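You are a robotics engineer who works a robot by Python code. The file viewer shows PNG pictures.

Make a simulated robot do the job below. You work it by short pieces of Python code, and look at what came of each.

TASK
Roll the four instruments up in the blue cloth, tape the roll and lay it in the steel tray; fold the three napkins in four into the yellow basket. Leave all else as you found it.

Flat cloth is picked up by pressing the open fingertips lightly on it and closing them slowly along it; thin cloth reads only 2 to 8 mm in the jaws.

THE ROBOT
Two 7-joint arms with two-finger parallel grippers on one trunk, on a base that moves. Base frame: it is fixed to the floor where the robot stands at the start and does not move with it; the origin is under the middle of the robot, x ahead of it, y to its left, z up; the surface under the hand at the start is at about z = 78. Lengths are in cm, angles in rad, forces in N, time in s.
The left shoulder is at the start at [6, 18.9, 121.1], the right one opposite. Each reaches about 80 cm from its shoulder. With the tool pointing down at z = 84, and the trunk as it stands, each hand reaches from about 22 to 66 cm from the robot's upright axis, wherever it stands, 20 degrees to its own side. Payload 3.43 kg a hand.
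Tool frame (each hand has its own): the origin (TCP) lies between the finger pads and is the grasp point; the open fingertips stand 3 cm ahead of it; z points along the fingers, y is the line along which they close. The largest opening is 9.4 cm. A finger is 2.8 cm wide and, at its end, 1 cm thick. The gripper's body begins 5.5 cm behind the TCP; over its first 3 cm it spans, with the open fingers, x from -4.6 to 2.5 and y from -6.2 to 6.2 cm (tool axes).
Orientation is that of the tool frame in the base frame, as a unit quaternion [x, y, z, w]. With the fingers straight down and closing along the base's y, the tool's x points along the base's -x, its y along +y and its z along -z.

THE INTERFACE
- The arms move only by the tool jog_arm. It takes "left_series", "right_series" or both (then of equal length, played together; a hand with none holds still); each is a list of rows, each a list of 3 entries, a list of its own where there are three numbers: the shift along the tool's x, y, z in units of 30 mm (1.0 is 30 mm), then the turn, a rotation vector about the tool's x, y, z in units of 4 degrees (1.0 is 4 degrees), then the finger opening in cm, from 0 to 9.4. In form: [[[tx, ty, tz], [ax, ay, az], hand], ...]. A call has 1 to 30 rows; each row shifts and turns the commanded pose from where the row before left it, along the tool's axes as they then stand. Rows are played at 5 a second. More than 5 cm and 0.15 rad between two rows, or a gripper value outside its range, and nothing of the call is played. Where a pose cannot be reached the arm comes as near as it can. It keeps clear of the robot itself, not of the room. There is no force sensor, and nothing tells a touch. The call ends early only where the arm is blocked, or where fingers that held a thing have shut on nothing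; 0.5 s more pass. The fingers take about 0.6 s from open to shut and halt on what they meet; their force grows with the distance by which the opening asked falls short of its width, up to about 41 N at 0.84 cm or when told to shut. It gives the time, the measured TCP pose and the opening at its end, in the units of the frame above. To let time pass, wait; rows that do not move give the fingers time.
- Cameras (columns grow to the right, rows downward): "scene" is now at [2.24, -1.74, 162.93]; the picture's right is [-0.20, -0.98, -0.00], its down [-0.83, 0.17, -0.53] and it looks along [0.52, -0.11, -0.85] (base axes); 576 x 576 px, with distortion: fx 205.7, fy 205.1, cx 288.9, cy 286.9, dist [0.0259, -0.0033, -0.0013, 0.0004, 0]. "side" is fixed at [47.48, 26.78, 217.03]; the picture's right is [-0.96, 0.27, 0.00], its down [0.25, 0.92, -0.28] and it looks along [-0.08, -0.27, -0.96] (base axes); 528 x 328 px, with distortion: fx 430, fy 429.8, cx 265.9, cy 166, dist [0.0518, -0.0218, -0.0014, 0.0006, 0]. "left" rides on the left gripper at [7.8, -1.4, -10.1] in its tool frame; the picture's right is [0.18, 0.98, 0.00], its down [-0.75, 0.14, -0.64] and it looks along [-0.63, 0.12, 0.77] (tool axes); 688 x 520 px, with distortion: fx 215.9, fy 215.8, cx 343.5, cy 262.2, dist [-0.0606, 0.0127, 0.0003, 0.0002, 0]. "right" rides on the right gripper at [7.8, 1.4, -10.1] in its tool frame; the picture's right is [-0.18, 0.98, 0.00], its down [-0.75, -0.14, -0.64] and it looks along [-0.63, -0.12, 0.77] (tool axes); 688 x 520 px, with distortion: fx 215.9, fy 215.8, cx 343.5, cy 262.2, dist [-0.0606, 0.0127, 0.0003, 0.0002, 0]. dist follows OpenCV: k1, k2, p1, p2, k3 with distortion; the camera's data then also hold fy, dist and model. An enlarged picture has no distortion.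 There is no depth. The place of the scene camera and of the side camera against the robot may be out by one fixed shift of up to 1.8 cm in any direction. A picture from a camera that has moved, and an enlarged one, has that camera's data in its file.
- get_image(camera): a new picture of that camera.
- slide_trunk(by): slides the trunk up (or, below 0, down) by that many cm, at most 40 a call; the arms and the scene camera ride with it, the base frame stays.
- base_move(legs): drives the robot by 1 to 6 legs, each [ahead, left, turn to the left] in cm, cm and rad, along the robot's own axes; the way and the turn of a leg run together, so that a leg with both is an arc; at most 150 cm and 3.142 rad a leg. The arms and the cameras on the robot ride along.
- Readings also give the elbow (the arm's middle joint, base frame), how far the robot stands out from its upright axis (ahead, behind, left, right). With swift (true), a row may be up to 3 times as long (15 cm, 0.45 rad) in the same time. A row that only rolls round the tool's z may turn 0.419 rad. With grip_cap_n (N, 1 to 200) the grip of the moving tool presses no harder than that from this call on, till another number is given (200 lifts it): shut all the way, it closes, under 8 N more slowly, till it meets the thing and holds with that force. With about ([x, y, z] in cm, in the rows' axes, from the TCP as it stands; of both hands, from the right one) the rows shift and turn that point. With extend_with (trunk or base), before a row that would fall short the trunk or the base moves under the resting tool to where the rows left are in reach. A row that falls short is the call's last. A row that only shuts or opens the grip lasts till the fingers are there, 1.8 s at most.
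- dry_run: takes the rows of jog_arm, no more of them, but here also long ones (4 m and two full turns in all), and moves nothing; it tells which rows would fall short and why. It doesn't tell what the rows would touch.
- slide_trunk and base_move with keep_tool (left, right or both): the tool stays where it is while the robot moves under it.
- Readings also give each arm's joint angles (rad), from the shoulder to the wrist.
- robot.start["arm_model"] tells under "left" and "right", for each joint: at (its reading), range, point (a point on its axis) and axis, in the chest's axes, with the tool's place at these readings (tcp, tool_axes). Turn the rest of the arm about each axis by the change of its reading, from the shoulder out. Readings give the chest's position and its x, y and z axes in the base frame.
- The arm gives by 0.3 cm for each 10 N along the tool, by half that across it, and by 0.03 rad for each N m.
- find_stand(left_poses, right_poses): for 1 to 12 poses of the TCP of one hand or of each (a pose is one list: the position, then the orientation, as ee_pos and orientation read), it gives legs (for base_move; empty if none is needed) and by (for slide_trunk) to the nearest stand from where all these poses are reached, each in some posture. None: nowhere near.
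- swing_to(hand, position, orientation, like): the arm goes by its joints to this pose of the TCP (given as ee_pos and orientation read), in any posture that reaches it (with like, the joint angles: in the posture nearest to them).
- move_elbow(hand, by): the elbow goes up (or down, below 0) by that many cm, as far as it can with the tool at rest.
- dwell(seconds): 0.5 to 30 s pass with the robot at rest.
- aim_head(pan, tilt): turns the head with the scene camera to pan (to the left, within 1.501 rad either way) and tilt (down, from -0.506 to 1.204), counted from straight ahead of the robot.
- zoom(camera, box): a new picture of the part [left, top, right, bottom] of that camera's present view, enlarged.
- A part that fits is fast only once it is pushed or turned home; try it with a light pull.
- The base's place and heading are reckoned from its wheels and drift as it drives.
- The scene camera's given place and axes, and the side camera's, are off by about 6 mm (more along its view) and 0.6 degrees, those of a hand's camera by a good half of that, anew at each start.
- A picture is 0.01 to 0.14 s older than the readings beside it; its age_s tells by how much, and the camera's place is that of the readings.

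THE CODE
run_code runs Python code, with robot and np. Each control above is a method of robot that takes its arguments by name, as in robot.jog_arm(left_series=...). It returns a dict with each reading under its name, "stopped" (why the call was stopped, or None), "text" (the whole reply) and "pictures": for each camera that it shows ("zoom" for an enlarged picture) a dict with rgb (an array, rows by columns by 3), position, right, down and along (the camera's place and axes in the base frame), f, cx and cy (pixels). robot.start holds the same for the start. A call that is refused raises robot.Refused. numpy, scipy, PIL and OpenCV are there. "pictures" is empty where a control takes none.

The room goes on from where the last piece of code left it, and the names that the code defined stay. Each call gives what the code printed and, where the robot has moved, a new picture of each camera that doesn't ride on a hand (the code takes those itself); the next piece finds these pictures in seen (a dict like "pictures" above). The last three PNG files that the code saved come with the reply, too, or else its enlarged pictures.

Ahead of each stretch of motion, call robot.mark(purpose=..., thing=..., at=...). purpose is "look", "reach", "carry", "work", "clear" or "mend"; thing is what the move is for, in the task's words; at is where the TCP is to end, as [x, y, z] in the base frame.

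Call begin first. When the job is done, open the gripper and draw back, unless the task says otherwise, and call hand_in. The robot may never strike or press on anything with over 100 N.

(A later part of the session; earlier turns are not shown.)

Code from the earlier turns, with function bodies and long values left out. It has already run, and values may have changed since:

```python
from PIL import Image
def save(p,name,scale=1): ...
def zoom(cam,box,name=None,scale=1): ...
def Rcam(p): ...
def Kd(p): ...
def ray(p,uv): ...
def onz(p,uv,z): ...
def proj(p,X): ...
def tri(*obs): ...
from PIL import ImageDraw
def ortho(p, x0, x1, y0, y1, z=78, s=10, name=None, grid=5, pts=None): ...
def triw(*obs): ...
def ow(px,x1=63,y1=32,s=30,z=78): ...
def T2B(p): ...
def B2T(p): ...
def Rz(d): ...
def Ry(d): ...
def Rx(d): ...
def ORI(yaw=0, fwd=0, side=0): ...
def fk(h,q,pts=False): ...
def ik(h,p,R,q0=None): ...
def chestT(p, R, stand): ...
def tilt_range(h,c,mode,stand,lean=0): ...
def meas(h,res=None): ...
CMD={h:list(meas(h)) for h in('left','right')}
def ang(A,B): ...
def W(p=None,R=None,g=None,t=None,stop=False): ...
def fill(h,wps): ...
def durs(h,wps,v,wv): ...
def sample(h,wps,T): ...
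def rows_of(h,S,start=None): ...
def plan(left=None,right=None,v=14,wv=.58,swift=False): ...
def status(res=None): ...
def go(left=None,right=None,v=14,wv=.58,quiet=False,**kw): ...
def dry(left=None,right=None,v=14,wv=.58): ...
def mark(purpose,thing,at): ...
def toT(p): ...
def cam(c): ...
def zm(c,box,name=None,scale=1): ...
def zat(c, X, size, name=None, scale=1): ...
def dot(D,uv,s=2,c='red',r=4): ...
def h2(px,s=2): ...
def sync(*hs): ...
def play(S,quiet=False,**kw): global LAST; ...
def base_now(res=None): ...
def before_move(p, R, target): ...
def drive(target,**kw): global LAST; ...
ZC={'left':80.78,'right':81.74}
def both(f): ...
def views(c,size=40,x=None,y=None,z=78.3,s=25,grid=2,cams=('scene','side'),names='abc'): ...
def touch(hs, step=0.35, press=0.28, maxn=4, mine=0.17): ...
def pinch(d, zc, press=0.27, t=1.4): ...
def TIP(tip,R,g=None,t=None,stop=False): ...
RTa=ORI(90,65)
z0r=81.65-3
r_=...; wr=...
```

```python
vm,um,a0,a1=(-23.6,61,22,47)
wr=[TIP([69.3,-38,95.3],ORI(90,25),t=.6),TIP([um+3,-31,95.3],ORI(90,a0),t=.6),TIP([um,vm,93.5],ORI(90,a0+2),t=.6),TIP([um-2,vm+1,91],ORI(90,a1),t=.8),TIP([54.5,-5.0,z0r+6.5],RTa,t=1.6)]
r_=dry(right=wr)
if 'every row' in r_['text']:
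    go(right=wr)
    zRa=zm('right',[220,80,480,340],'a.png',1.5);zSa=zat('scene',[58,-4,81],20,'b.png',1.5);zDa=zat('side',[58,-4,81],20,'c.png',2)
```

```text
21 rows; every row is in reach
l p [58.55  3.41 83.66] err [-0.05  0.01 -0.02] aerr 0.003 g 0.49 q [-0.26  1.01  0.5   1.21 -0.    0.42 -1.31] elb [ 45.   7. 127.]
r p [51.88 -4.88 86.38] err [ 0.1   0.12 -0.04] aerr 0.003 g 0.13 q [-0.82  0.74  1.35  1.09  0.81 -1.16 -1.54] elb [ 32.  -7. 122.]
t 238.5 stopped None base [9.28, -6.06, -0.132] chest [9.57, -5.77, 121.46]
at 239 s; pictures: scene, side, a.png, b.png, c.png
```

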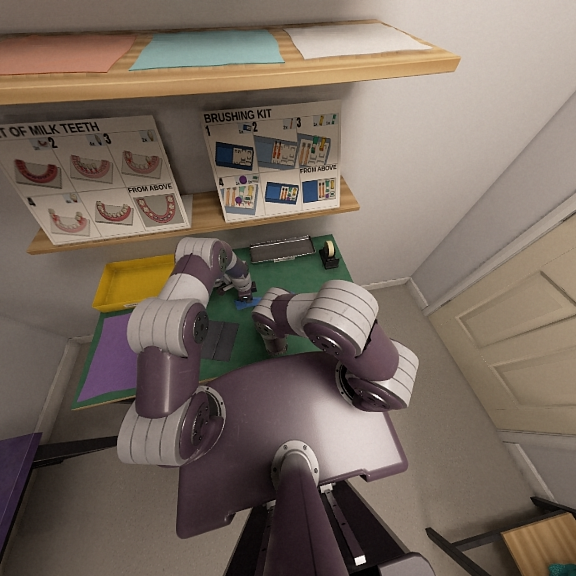

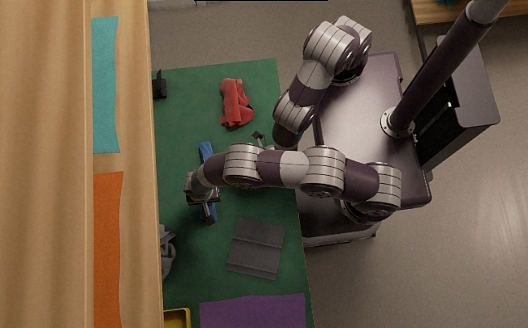

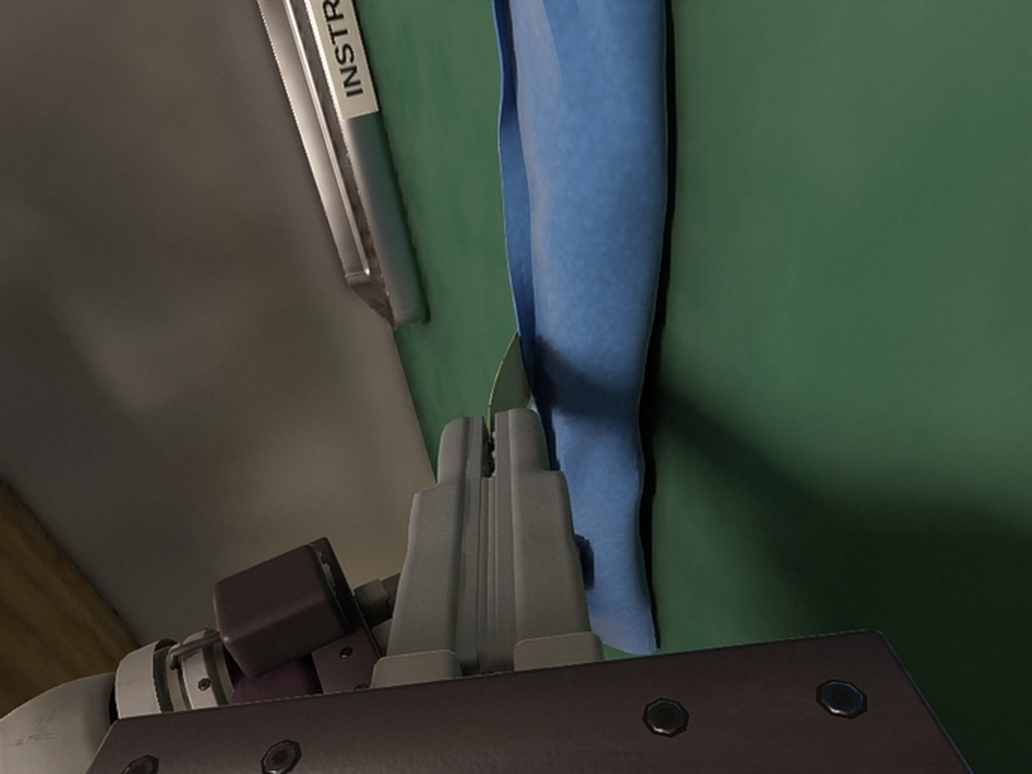

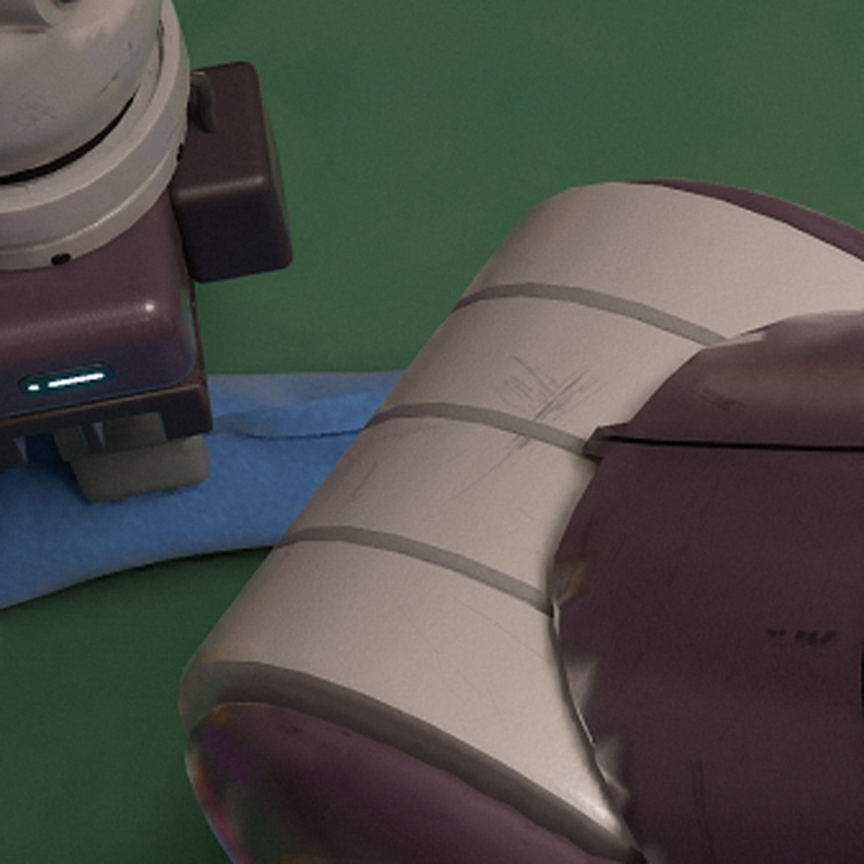

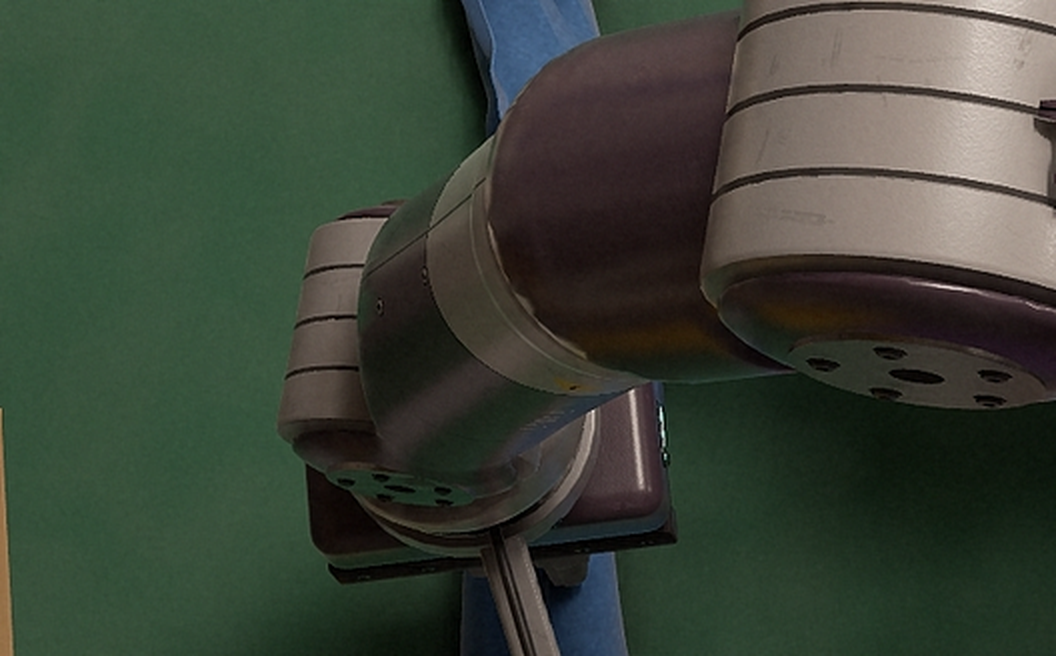

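```python
def onv(p,uv,v):
    d=ray(p,uv);o=p['position'];return np.squeeze(o+d*((v-o[1])/d[:,1])[:,None])
print('cam',zRa['position'])
print('strip end R corner',onv(zRa,h2((518,333),1.5),-6.05).round(2),'L corner',onv(zRa,h2((532,402),1.5),-3.7).round(2))
im=Image.fromarray(zRa['rgb']).resize((1376,1040),Image.LANCZOS);D=ImageDraw.Draw(im)
for u in range(55,63):
    for z in (0,1,2,3,4):
        q=proj(zRa,[u,-6,z0r+z])*2;D.ellipse([q[0]-2,q[1]-2,q[0]+2,q[1]+2],fill=['red','orange','yellow','lime','cyan'][z])
    q=proj(zRa,[u,-6,z0r])*2;D.text((q[0]+5,q[1]-5),str(u),fill='white')
im.crop((500,250,1100,700)).resize((1200,900)).save('a.png')
zLa=zm('left',[230,150,450,330],'b.png',1.5)
```

```text
cam [ 42.20769828 -12.63873041  89.3       ]
strip end R corner [58.26 -6.05 82.42] L corner [58.47 -3.7  82.24]
at 239 s; pictures: a.png, b.png
```

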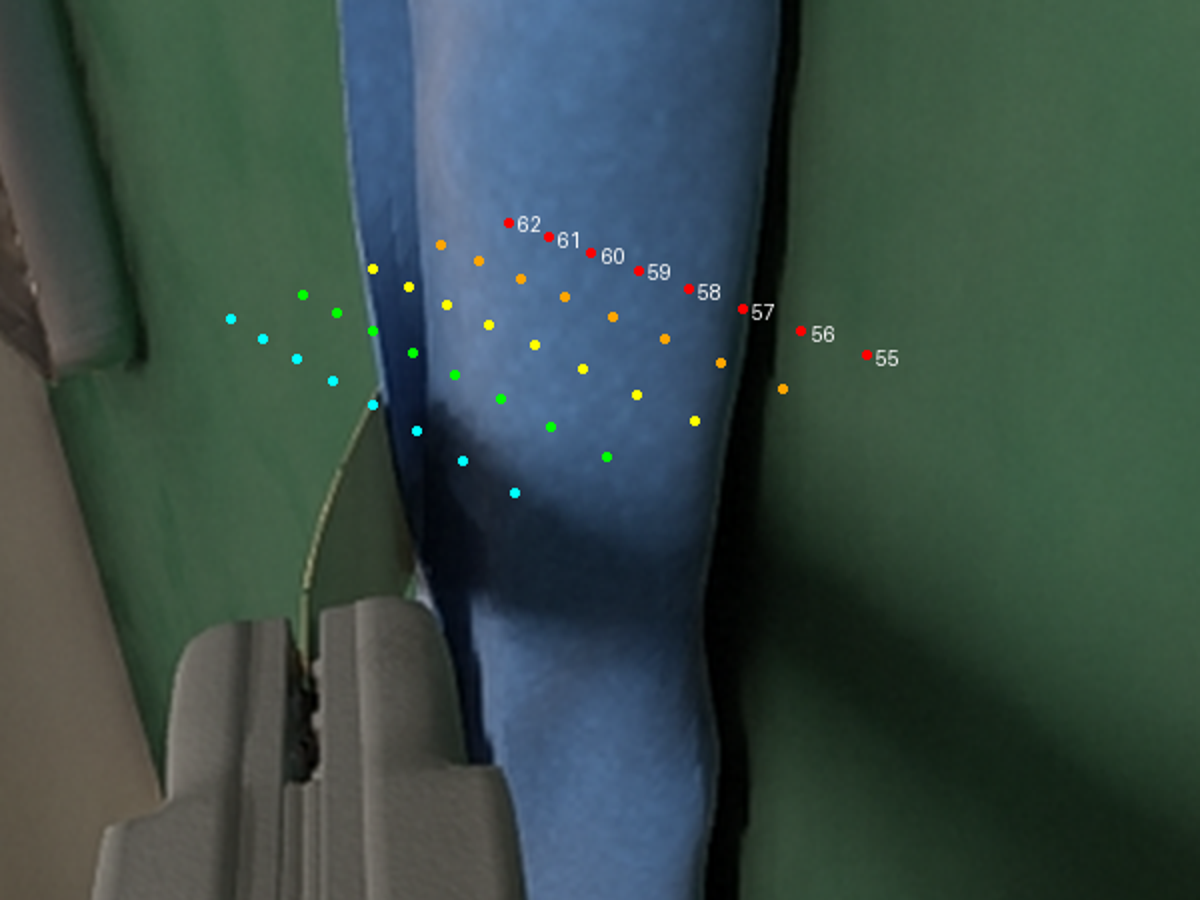

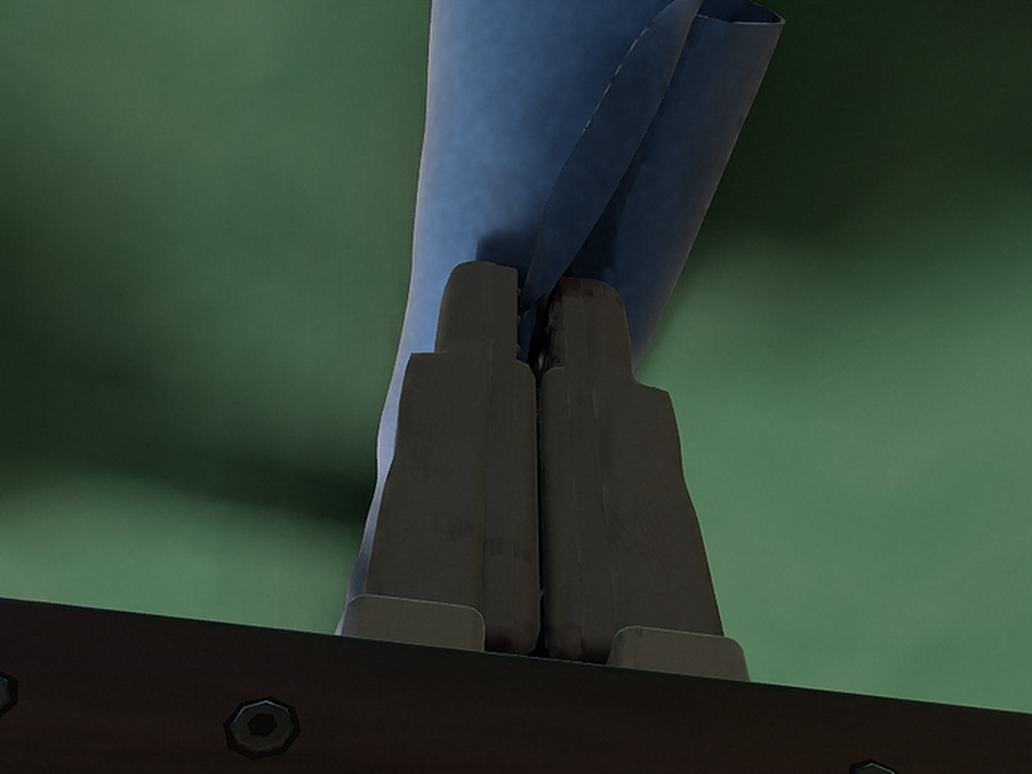

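```python
RTb=ORI(90,70)
wr=[TIP([55.6,-5,z0r+6.7],RTa,t=.6),TIP([56.5,-5,z0r+5.4],ORI(90,68),t=.6),TIP([57.5,-5,z0r+3.5],RTb,t=1.0)]
r_=dry(right=wr);mark('work','tape',[54.7,-5,83.2])
if 'every row' in r_['text']:
    go(right=wr)
    zRa=zm('right',[270,130,430,290],'a.png',1.5);zm('left',[200,60,500,360],'b.png',1.3)
```

```text
11 rows; every row is in reach
l p [58.55  3.41 83.66] err [-0.05  0.01 -0.02] aerr 0.003 g 0.49 q [-0.26  1.01  0.5   1.22 -0.    0.42 -1.31] elb [ 45.   7. 127.]
r p [54.76 -4.83 83.2 ] err [0.08 0.17 0.02] aerr 0.006 g 0.13 q [-0.76  1.    1.26  0.89  0.77 -1.23 -1.57] elb [ 33.  -7. 117.]
t 241.8 stopped None base [9.28, -6.06, -0.132] chest [9.59, -5.76, 121.46]
at 242 s; pictures: scene, side, a.png, b.png
```

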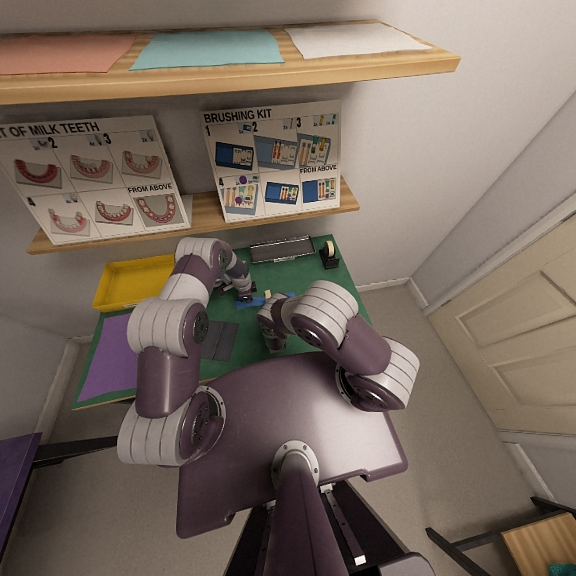

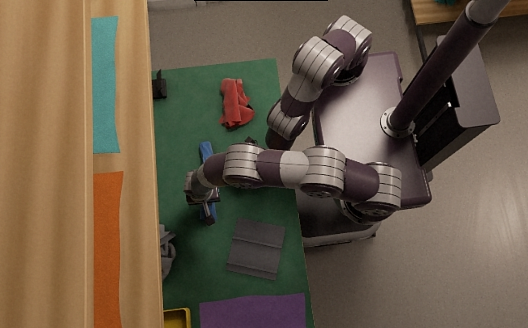

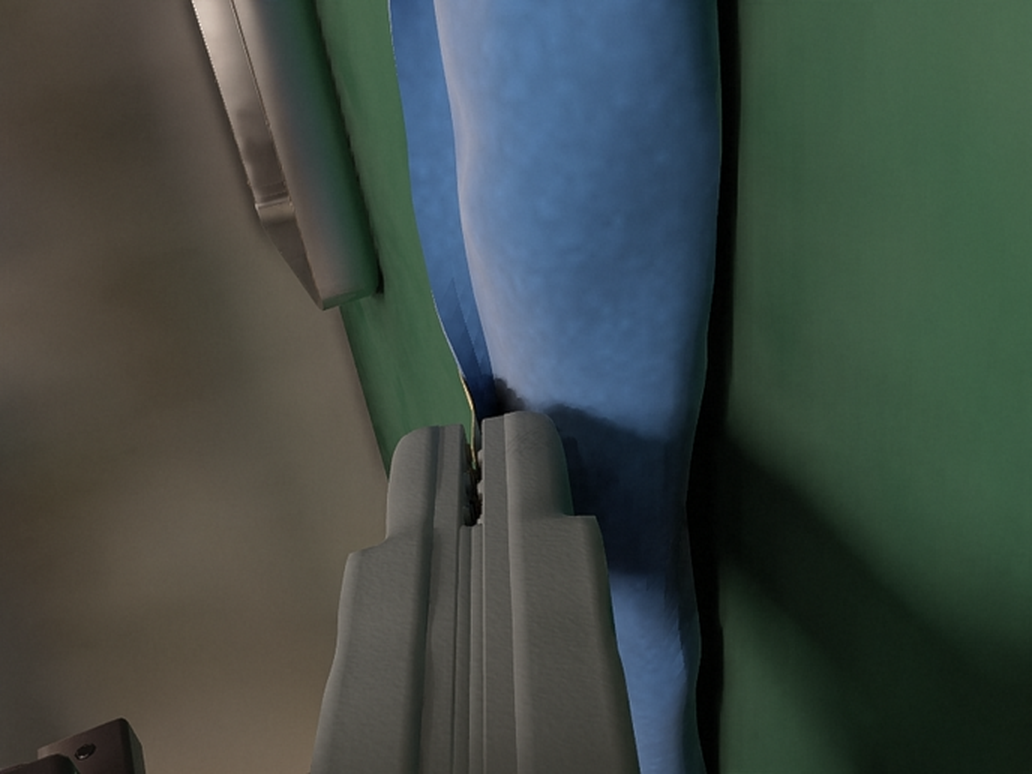

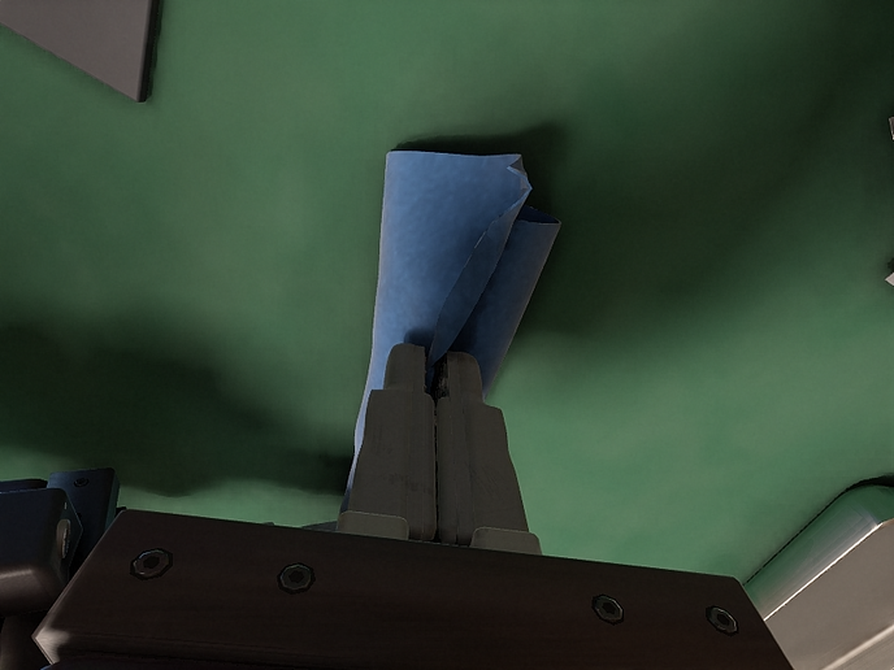

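```python
zSa=zat('scene',[59,-4,81],16,'b.png',1.5)
ortho(zSa,52,68,-14,6,z=81.4,s=45,name='a.png',grid=1)
```

```text
at 242 s; pictures: b.png, a.png
```

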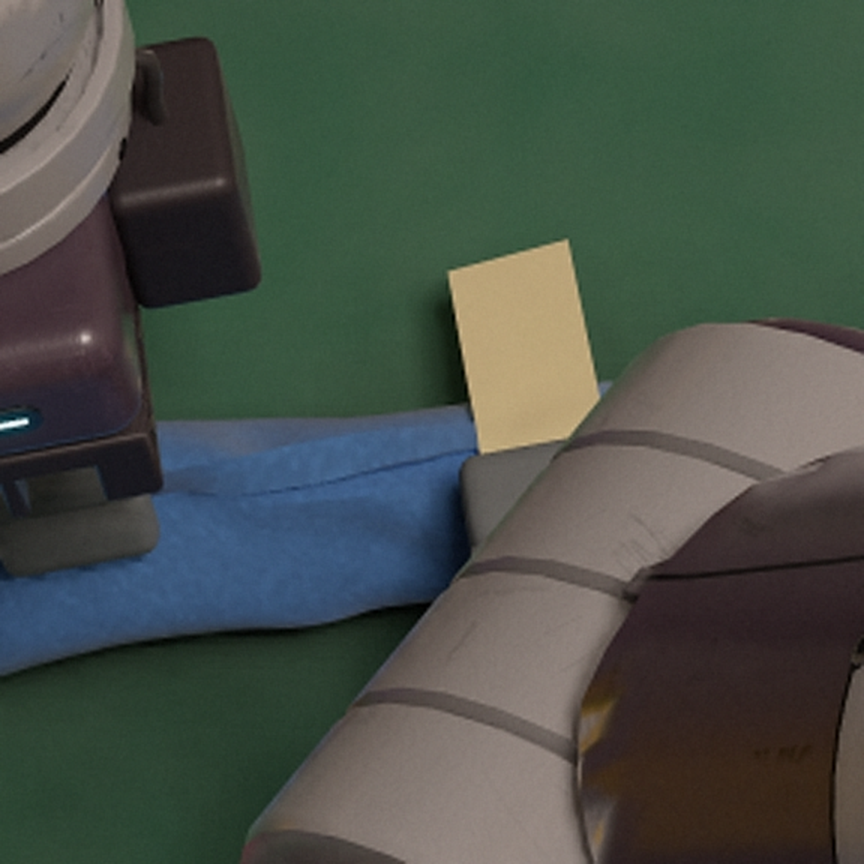

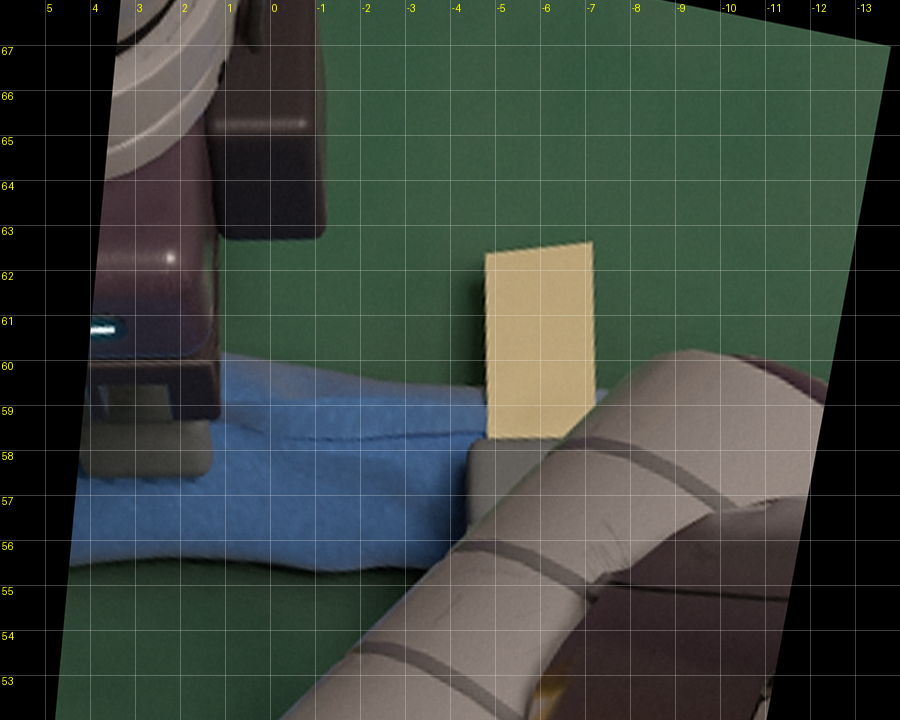

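```python
go(right=[TIP([56.8,-5,z0r+3.25],RTb,t=.8)],quiet=True)
zSa=zat('scene',[59,-4,81],16);ortho(zSa,52,68,-14,6,z=81.4,s=35,name='a.png',grid=1)
wl=[W([58.7,3.4,ZC['left']+2.7],t=.4,stop=True),W(g=1.7,t=.4),W([60.4,3.4,ZC['left']+2.6],t=.6),W([60.6,2.5,ZC['left']+5],t=.6),W([59.9,-5.4,ZC['left']+5.2],None,0,t=1.0)]
r_=dry(left=wl+[W([59.7,-5.4,ZC['left']+2]),W([61.5,-5.4,ZC['left']+.5])])
mark('work','tape',[59.7,-5.4,83])
if 'every row' in r_['text']:
    go(left=wl)
    zm('right',[250,130,450,330],'b.png',1.3);zm('left',[230,150,450,330],'c.png',1.3)
```

```text
19 rows; every row is in reach
l p [59.91 -5.37 85.99] err [0.01 0.03 0.01] aerr 0.006 g 0.0 q [-0.43  1.08  0.39  1.08  0.    0.59 -1.15] elb [ 43.   2. 127.]
r p [54.13 -5.02 82.87] err [ 0.15 -0.02 -0.06] aerr 0.005 g 0.13 q [-0.78  1.01  1.27  0.88  0.78 -1.24 -1.56] elb [ 33.  -7. 117.]
t 248.2 stopped None base [9.28, -6.06, -0.132] chest [9.58, -5.8, 121.46]
at 248 s; pictures: scene, side, a.png, b.png, c.png
```

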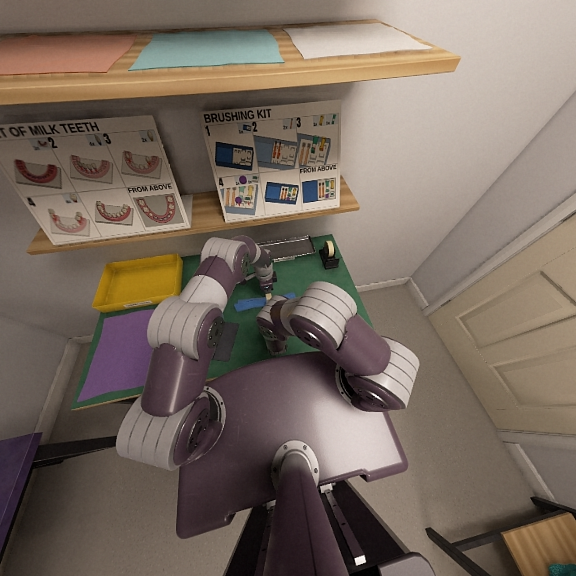

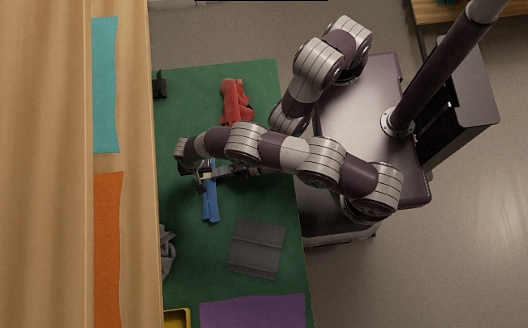

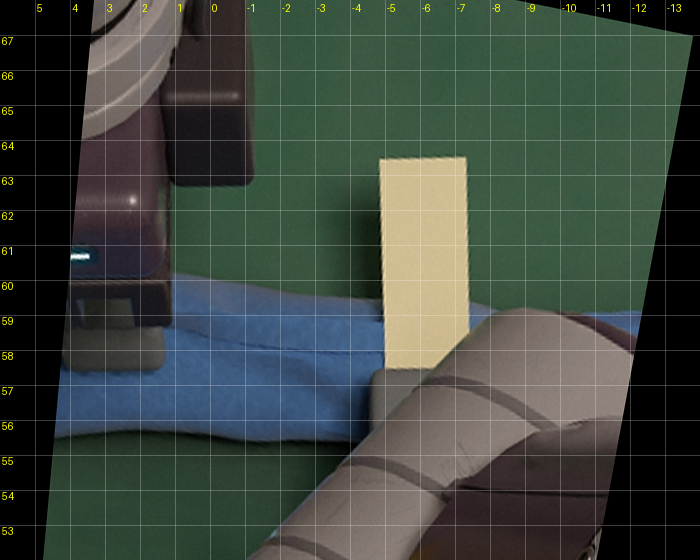

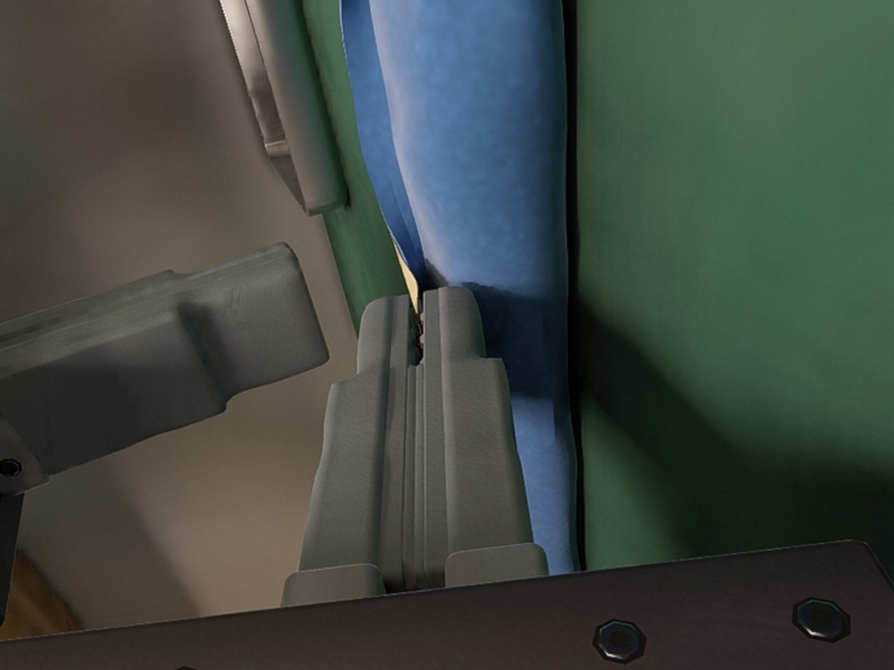

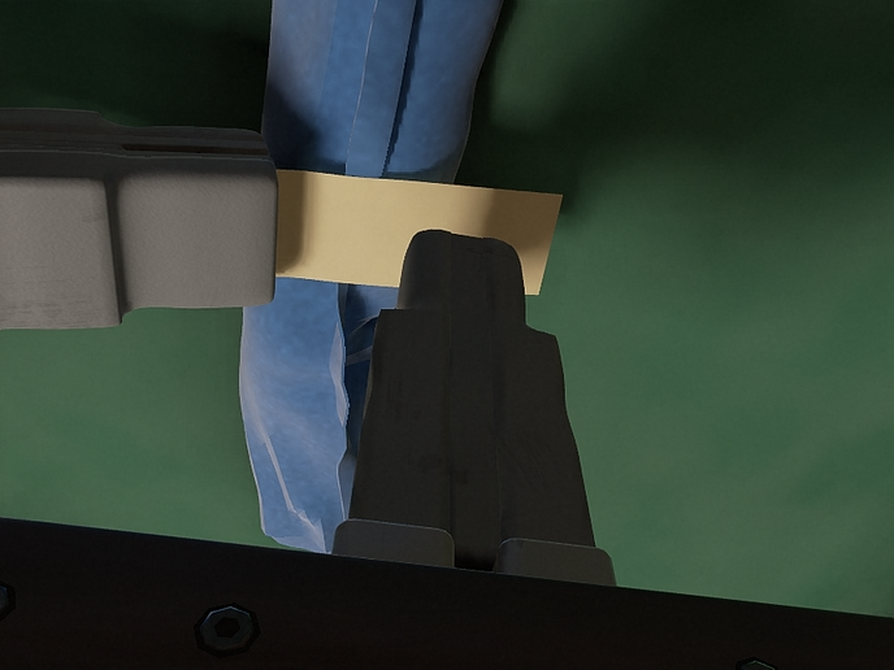

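```python
zLa=zm('left',[230,150,450,330])
for n,px,z in[('hem edge',(346,175),80.7),('hem base',(385,177),80.3),('rear',(458,182),79.3),('front',(266,120),79.3),('strip end L',(562,194),81),('strip end R',(541,294),81),('strip at tips',(277,170),81)]:
    print(n,onz(zLa,h2(px,1.3),z).round(2))
go(left=[W([59.2,-5.2,ZC['left']+3.2],t=.6),W([59.2,-5.2,ZC['left']+2.0],t=.8)])
zm('left',[230,150,450,330],'c.png',1.3);zm('right',[250,130,450,330],'b.png',1.3)
```

```text
hem edge [57.3  -4.39 80.7 ]
hem base [58.08 -4.45 80.3 ]
rear [59.68 -4.7  79.3 ]
front [55.41 -4.1  79.3 ]
strip end L [61.69 -3.84 81.  ]
strip end R [61.85 -6.2  81.  ]
strip at tips [55.96 -4.41 81.  ]
l p [59.2  -5.19 82.79] err [-0.    0.01  0.01] aerr 0.006 g 0.0 q [-0.43  1.15  0.4   1.05  0.01  0.54 -1.15] elb [ 44.   2. 125.]
r p [54.14 -5.01 82.87] err [ 0.16 -0.01 -0.06] aerr 0.005 g 0.13 q [-0.78  1.01  1.27  0.88  0.78 -1.24 -1.56] elb [ 33.  -7. 117.]
t 249.9 stopped None base [9.28, -6.06, -0.132] chest [9.58, -5.79, 121.47]
at 251 s; pictures: scene, side, c.png, b.png
```

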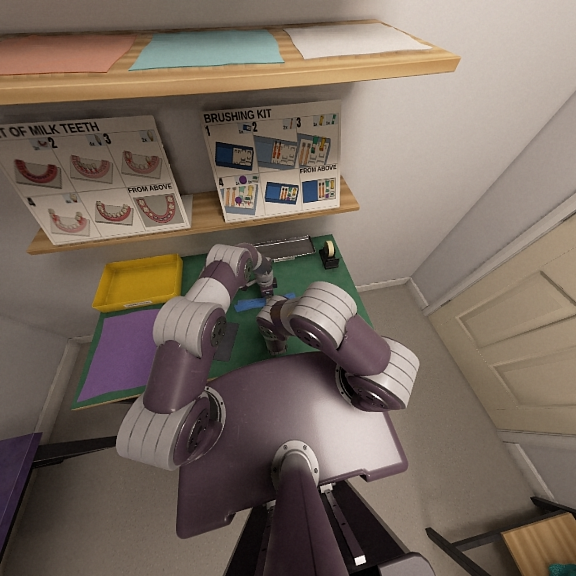

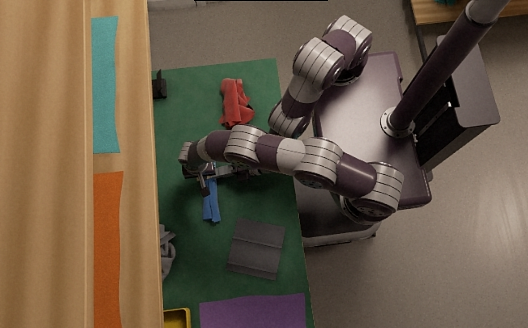

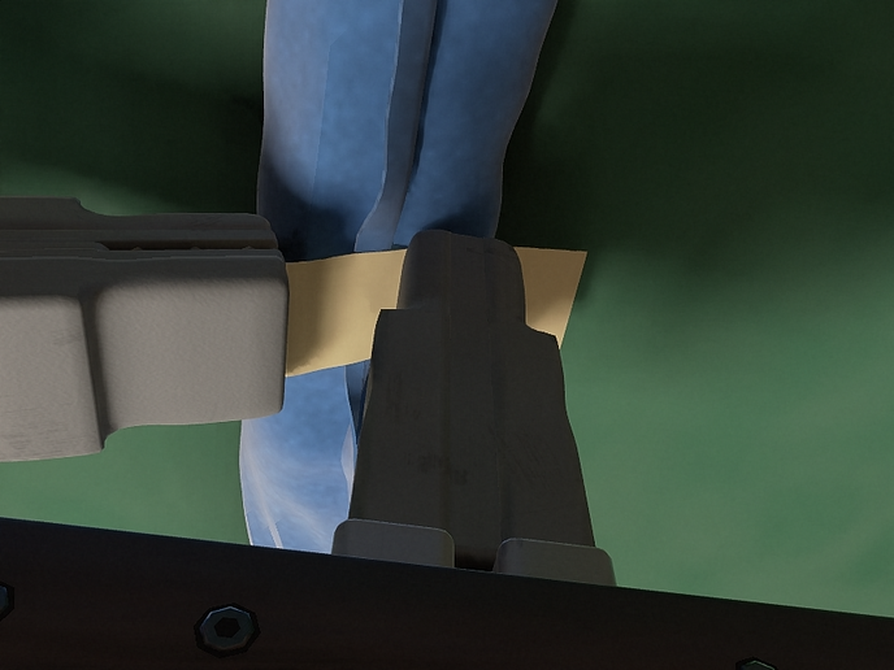

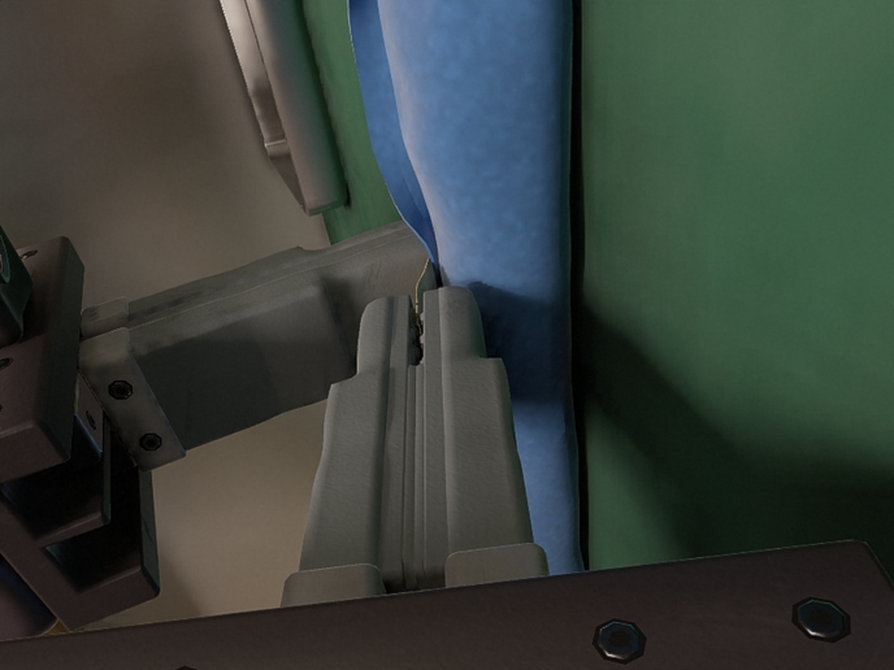

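```python
for dz in (1.5,1.15,0.85):
    go(left=[W([58.85,-5.2,ZC['left']+dz],t=.6)],quiet=True)
    e=meas('left')[0]-CMD['left'][0];print(dz,e.round(2))
    if e[2]>.2:break
go(left=[W(t=.6)])
zm('left',[230,150,450,330],'c.png',1.3);zm('right',[250,130,450,330],'b.png',1.3)
```

```text
1.5 [-0.01  0.01  0.06]
1.15 [-0.02 -0.02  0.25]
l p [58.82 -5.21 82.18] err [-0.03 -0.01  0.25] aerr 0.008 g 0.0 q [-0.43  1.16  0.41  1.04  0.01  0.53 -1.15] elb [ 44.   2. 124.]
r p [54.18 -5.01 82.83] err [ 0.2  -0.01 -0.1 ] aerr 0.005 g 0.13 q [-0.78  1.01  1.27  0.88  0.78 -1.24 -1.56] elb [ 33.  -7. 117.]
t 257.2 stopped None base [9.28, -6.06, -0.132] chest [9.55, -5.79, 121.47]
at 258 s; pictures: scene, side, c.png, b.png
```

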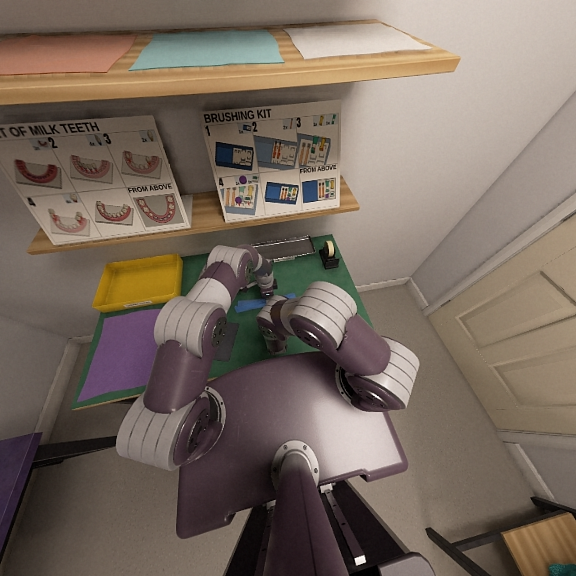

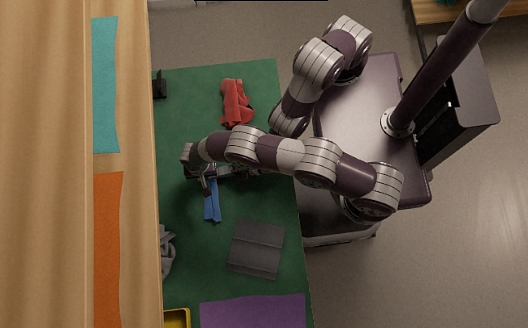

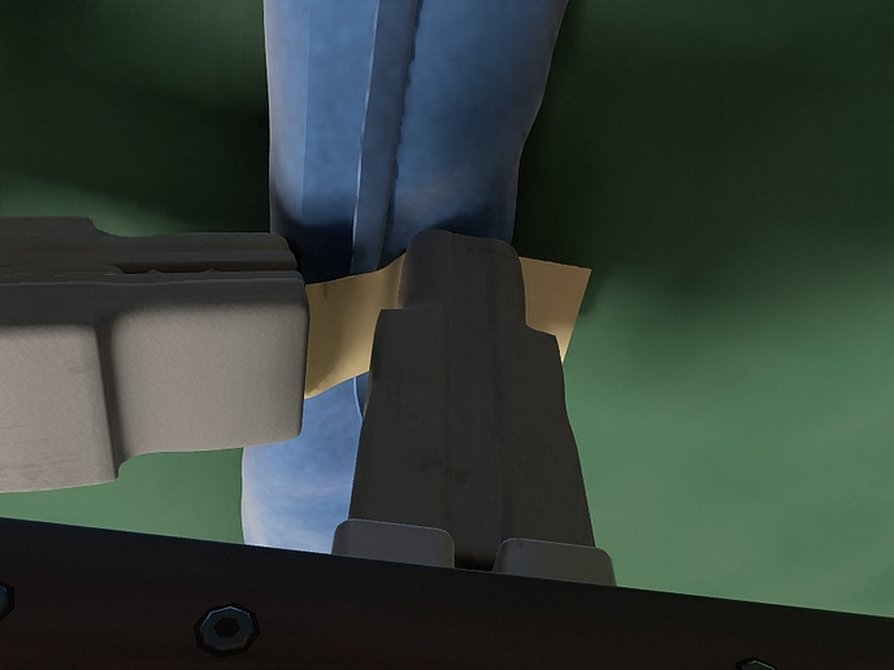

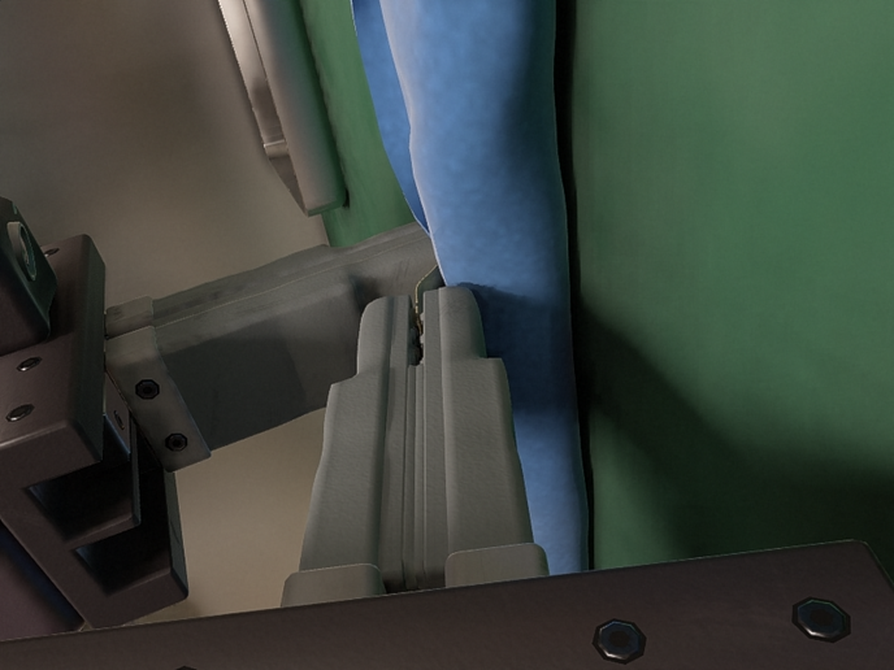

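```python
go(right=[TIP([56.75,-5,z0r+3.45],RTb,1.2,t=.6),TIP([54.0,-5,z0r+4.2],RTb,t=1.0)])
zm('left',[210,130,450,330],'c.png',1.3);zm('right',[250,130,450,330],'b.png',1.3)
```

```text
l p [58.85 -5.21 82.16] err [ 0.   -0.01  0.23] aerr 0.005 g 0.0 q [-0.43  1.16  0.41  1.04  0.01  0.53 -1.15] elb [ 44.   2. 124.]
r p [51.32 -4.98 83.84] err [ 0.14  0.02 -0.04] aerr 0.003 g 1.19 q [-0.86  0.94  1.32  0.96  0.84 -1.28 -1.51] elb [ 31.  -6. 118.]
t 264.1 stopped None base [9.28, -6.06, -0.132] chest [9.51, -5.78, 121.47]
at 265 s; pictures: scene, side, c.png, b.png
```

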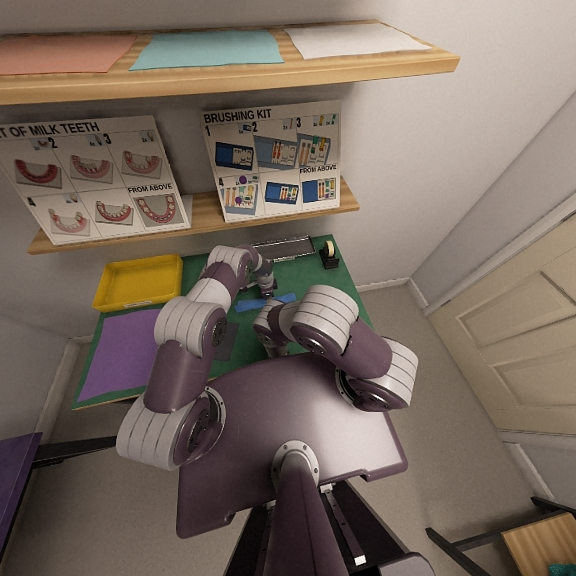

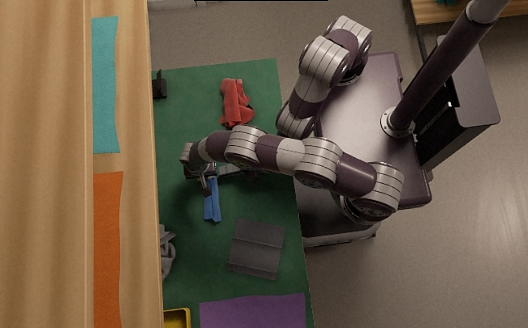

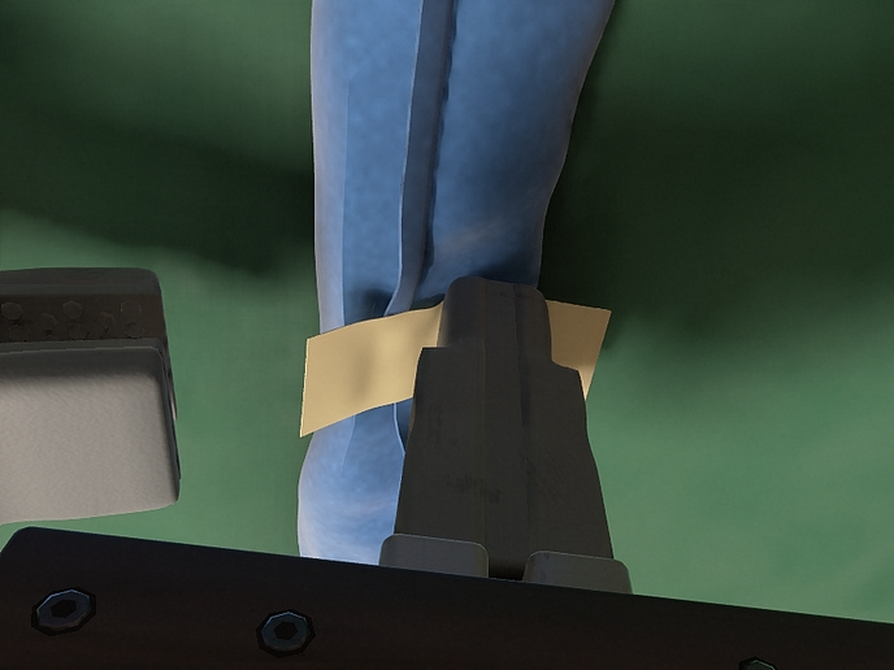

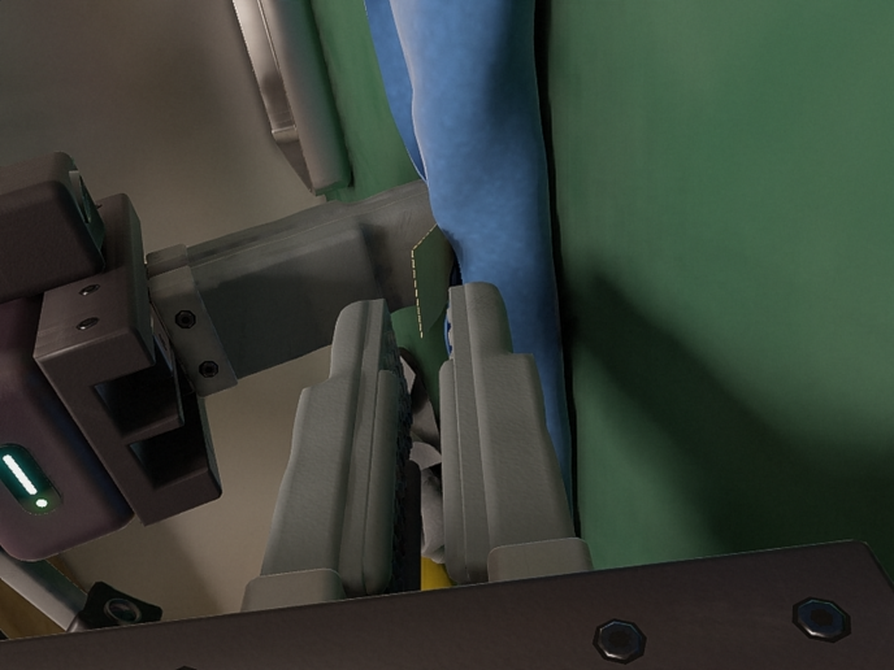

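```python
wr=[TIP([52.5,-7,z0r+6],RTb,t=.6),TIP([52,-17,z0r+9],ORI(90,52),t=1.0),TIP([52,-23.6,z0r+10],ORI(90,32),t=.8),TIP([55,-23.6,z0r+9.5],ORI(90,10),5.0,t=.8),TIP([56,-23,z0r+9],ORI(90,0),t=.6)]
wl=[W([58.8,-5.2,ZC['left']+3.6],t=.6),W([57.8,-5.2,ZC['left']+4.6],t=.6),W([56.75,-5.2,ZC['left']+4.2],t=.6),W([56.8,-5.2,ZC['left']+2.2],t=1.2),W(t=.4)]
r_=dry(left=wl,right=wr);mark('work','tape',[56.8,-5.2,82.2])
if 'every row' in r_['text']:
    go(left=wl,right=wr)
    for dz in (1.8,1.45,1.15):
        e=meas('left')[0]-CMD['left'][0];print(dz,e.round(2))
        if e[2]>.2:break
        go(left=[W([56.8,-5.2,ZC['left']+dz],t=.6)],quiet=True)
    status()
    zm('left',[210,130,450,330],'c.png',1.3);zat('scene',[59,-4,81],30,'b.png',1.5)
```

```text
21 rows; every row is in reach
l p [56.74 -5.31 83.03] err [-0.06 -0.11  0.05] aerr 0.006 g 0.0 q [-0.45  1.07  0.47  1.14  0.01  0.46 -1.13] elb [ 43.   1. 126.]
r p [ 56.06 -22.99  90.65] err [ 0.06  0.01 -0.  ] aerr 0.004 g 4.98 q [-0.    0.59  0.78  1.33 -0.    0.43 -1.56] elb [ 41. -23. 134.]
t 274.7 stopped None base [9.28, -6.06, -0.132] chest [9.61, -5.9, 121.46]
1.8 [-0.06 -0.11  0.05]
1.45 [-0.01 -0.06  0.24]
l p [56.79 -5.26 82.82] err [-0.01 -0.06  0.24] aerr 0.003 g 0.0 q [-0.45  1.08  0.46  1.14  0.01  0.46 -1.13] elb [ 43.   1. 126.]
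r p [ 56.04 -23.    90.66] err [0.04 0.   0.01] aerr 0.004 g 4.98 q [-0.    0.6   0.78  1.33 -0.    0.43 -1.56] elb [ 41. -23. 134.]
t 275.6 stopped None base [9.28, -6.06, -0.132] chest [9.53, -5.88, 121.48]
at 277 s; pictures: scene, side, c.png, b.png
```

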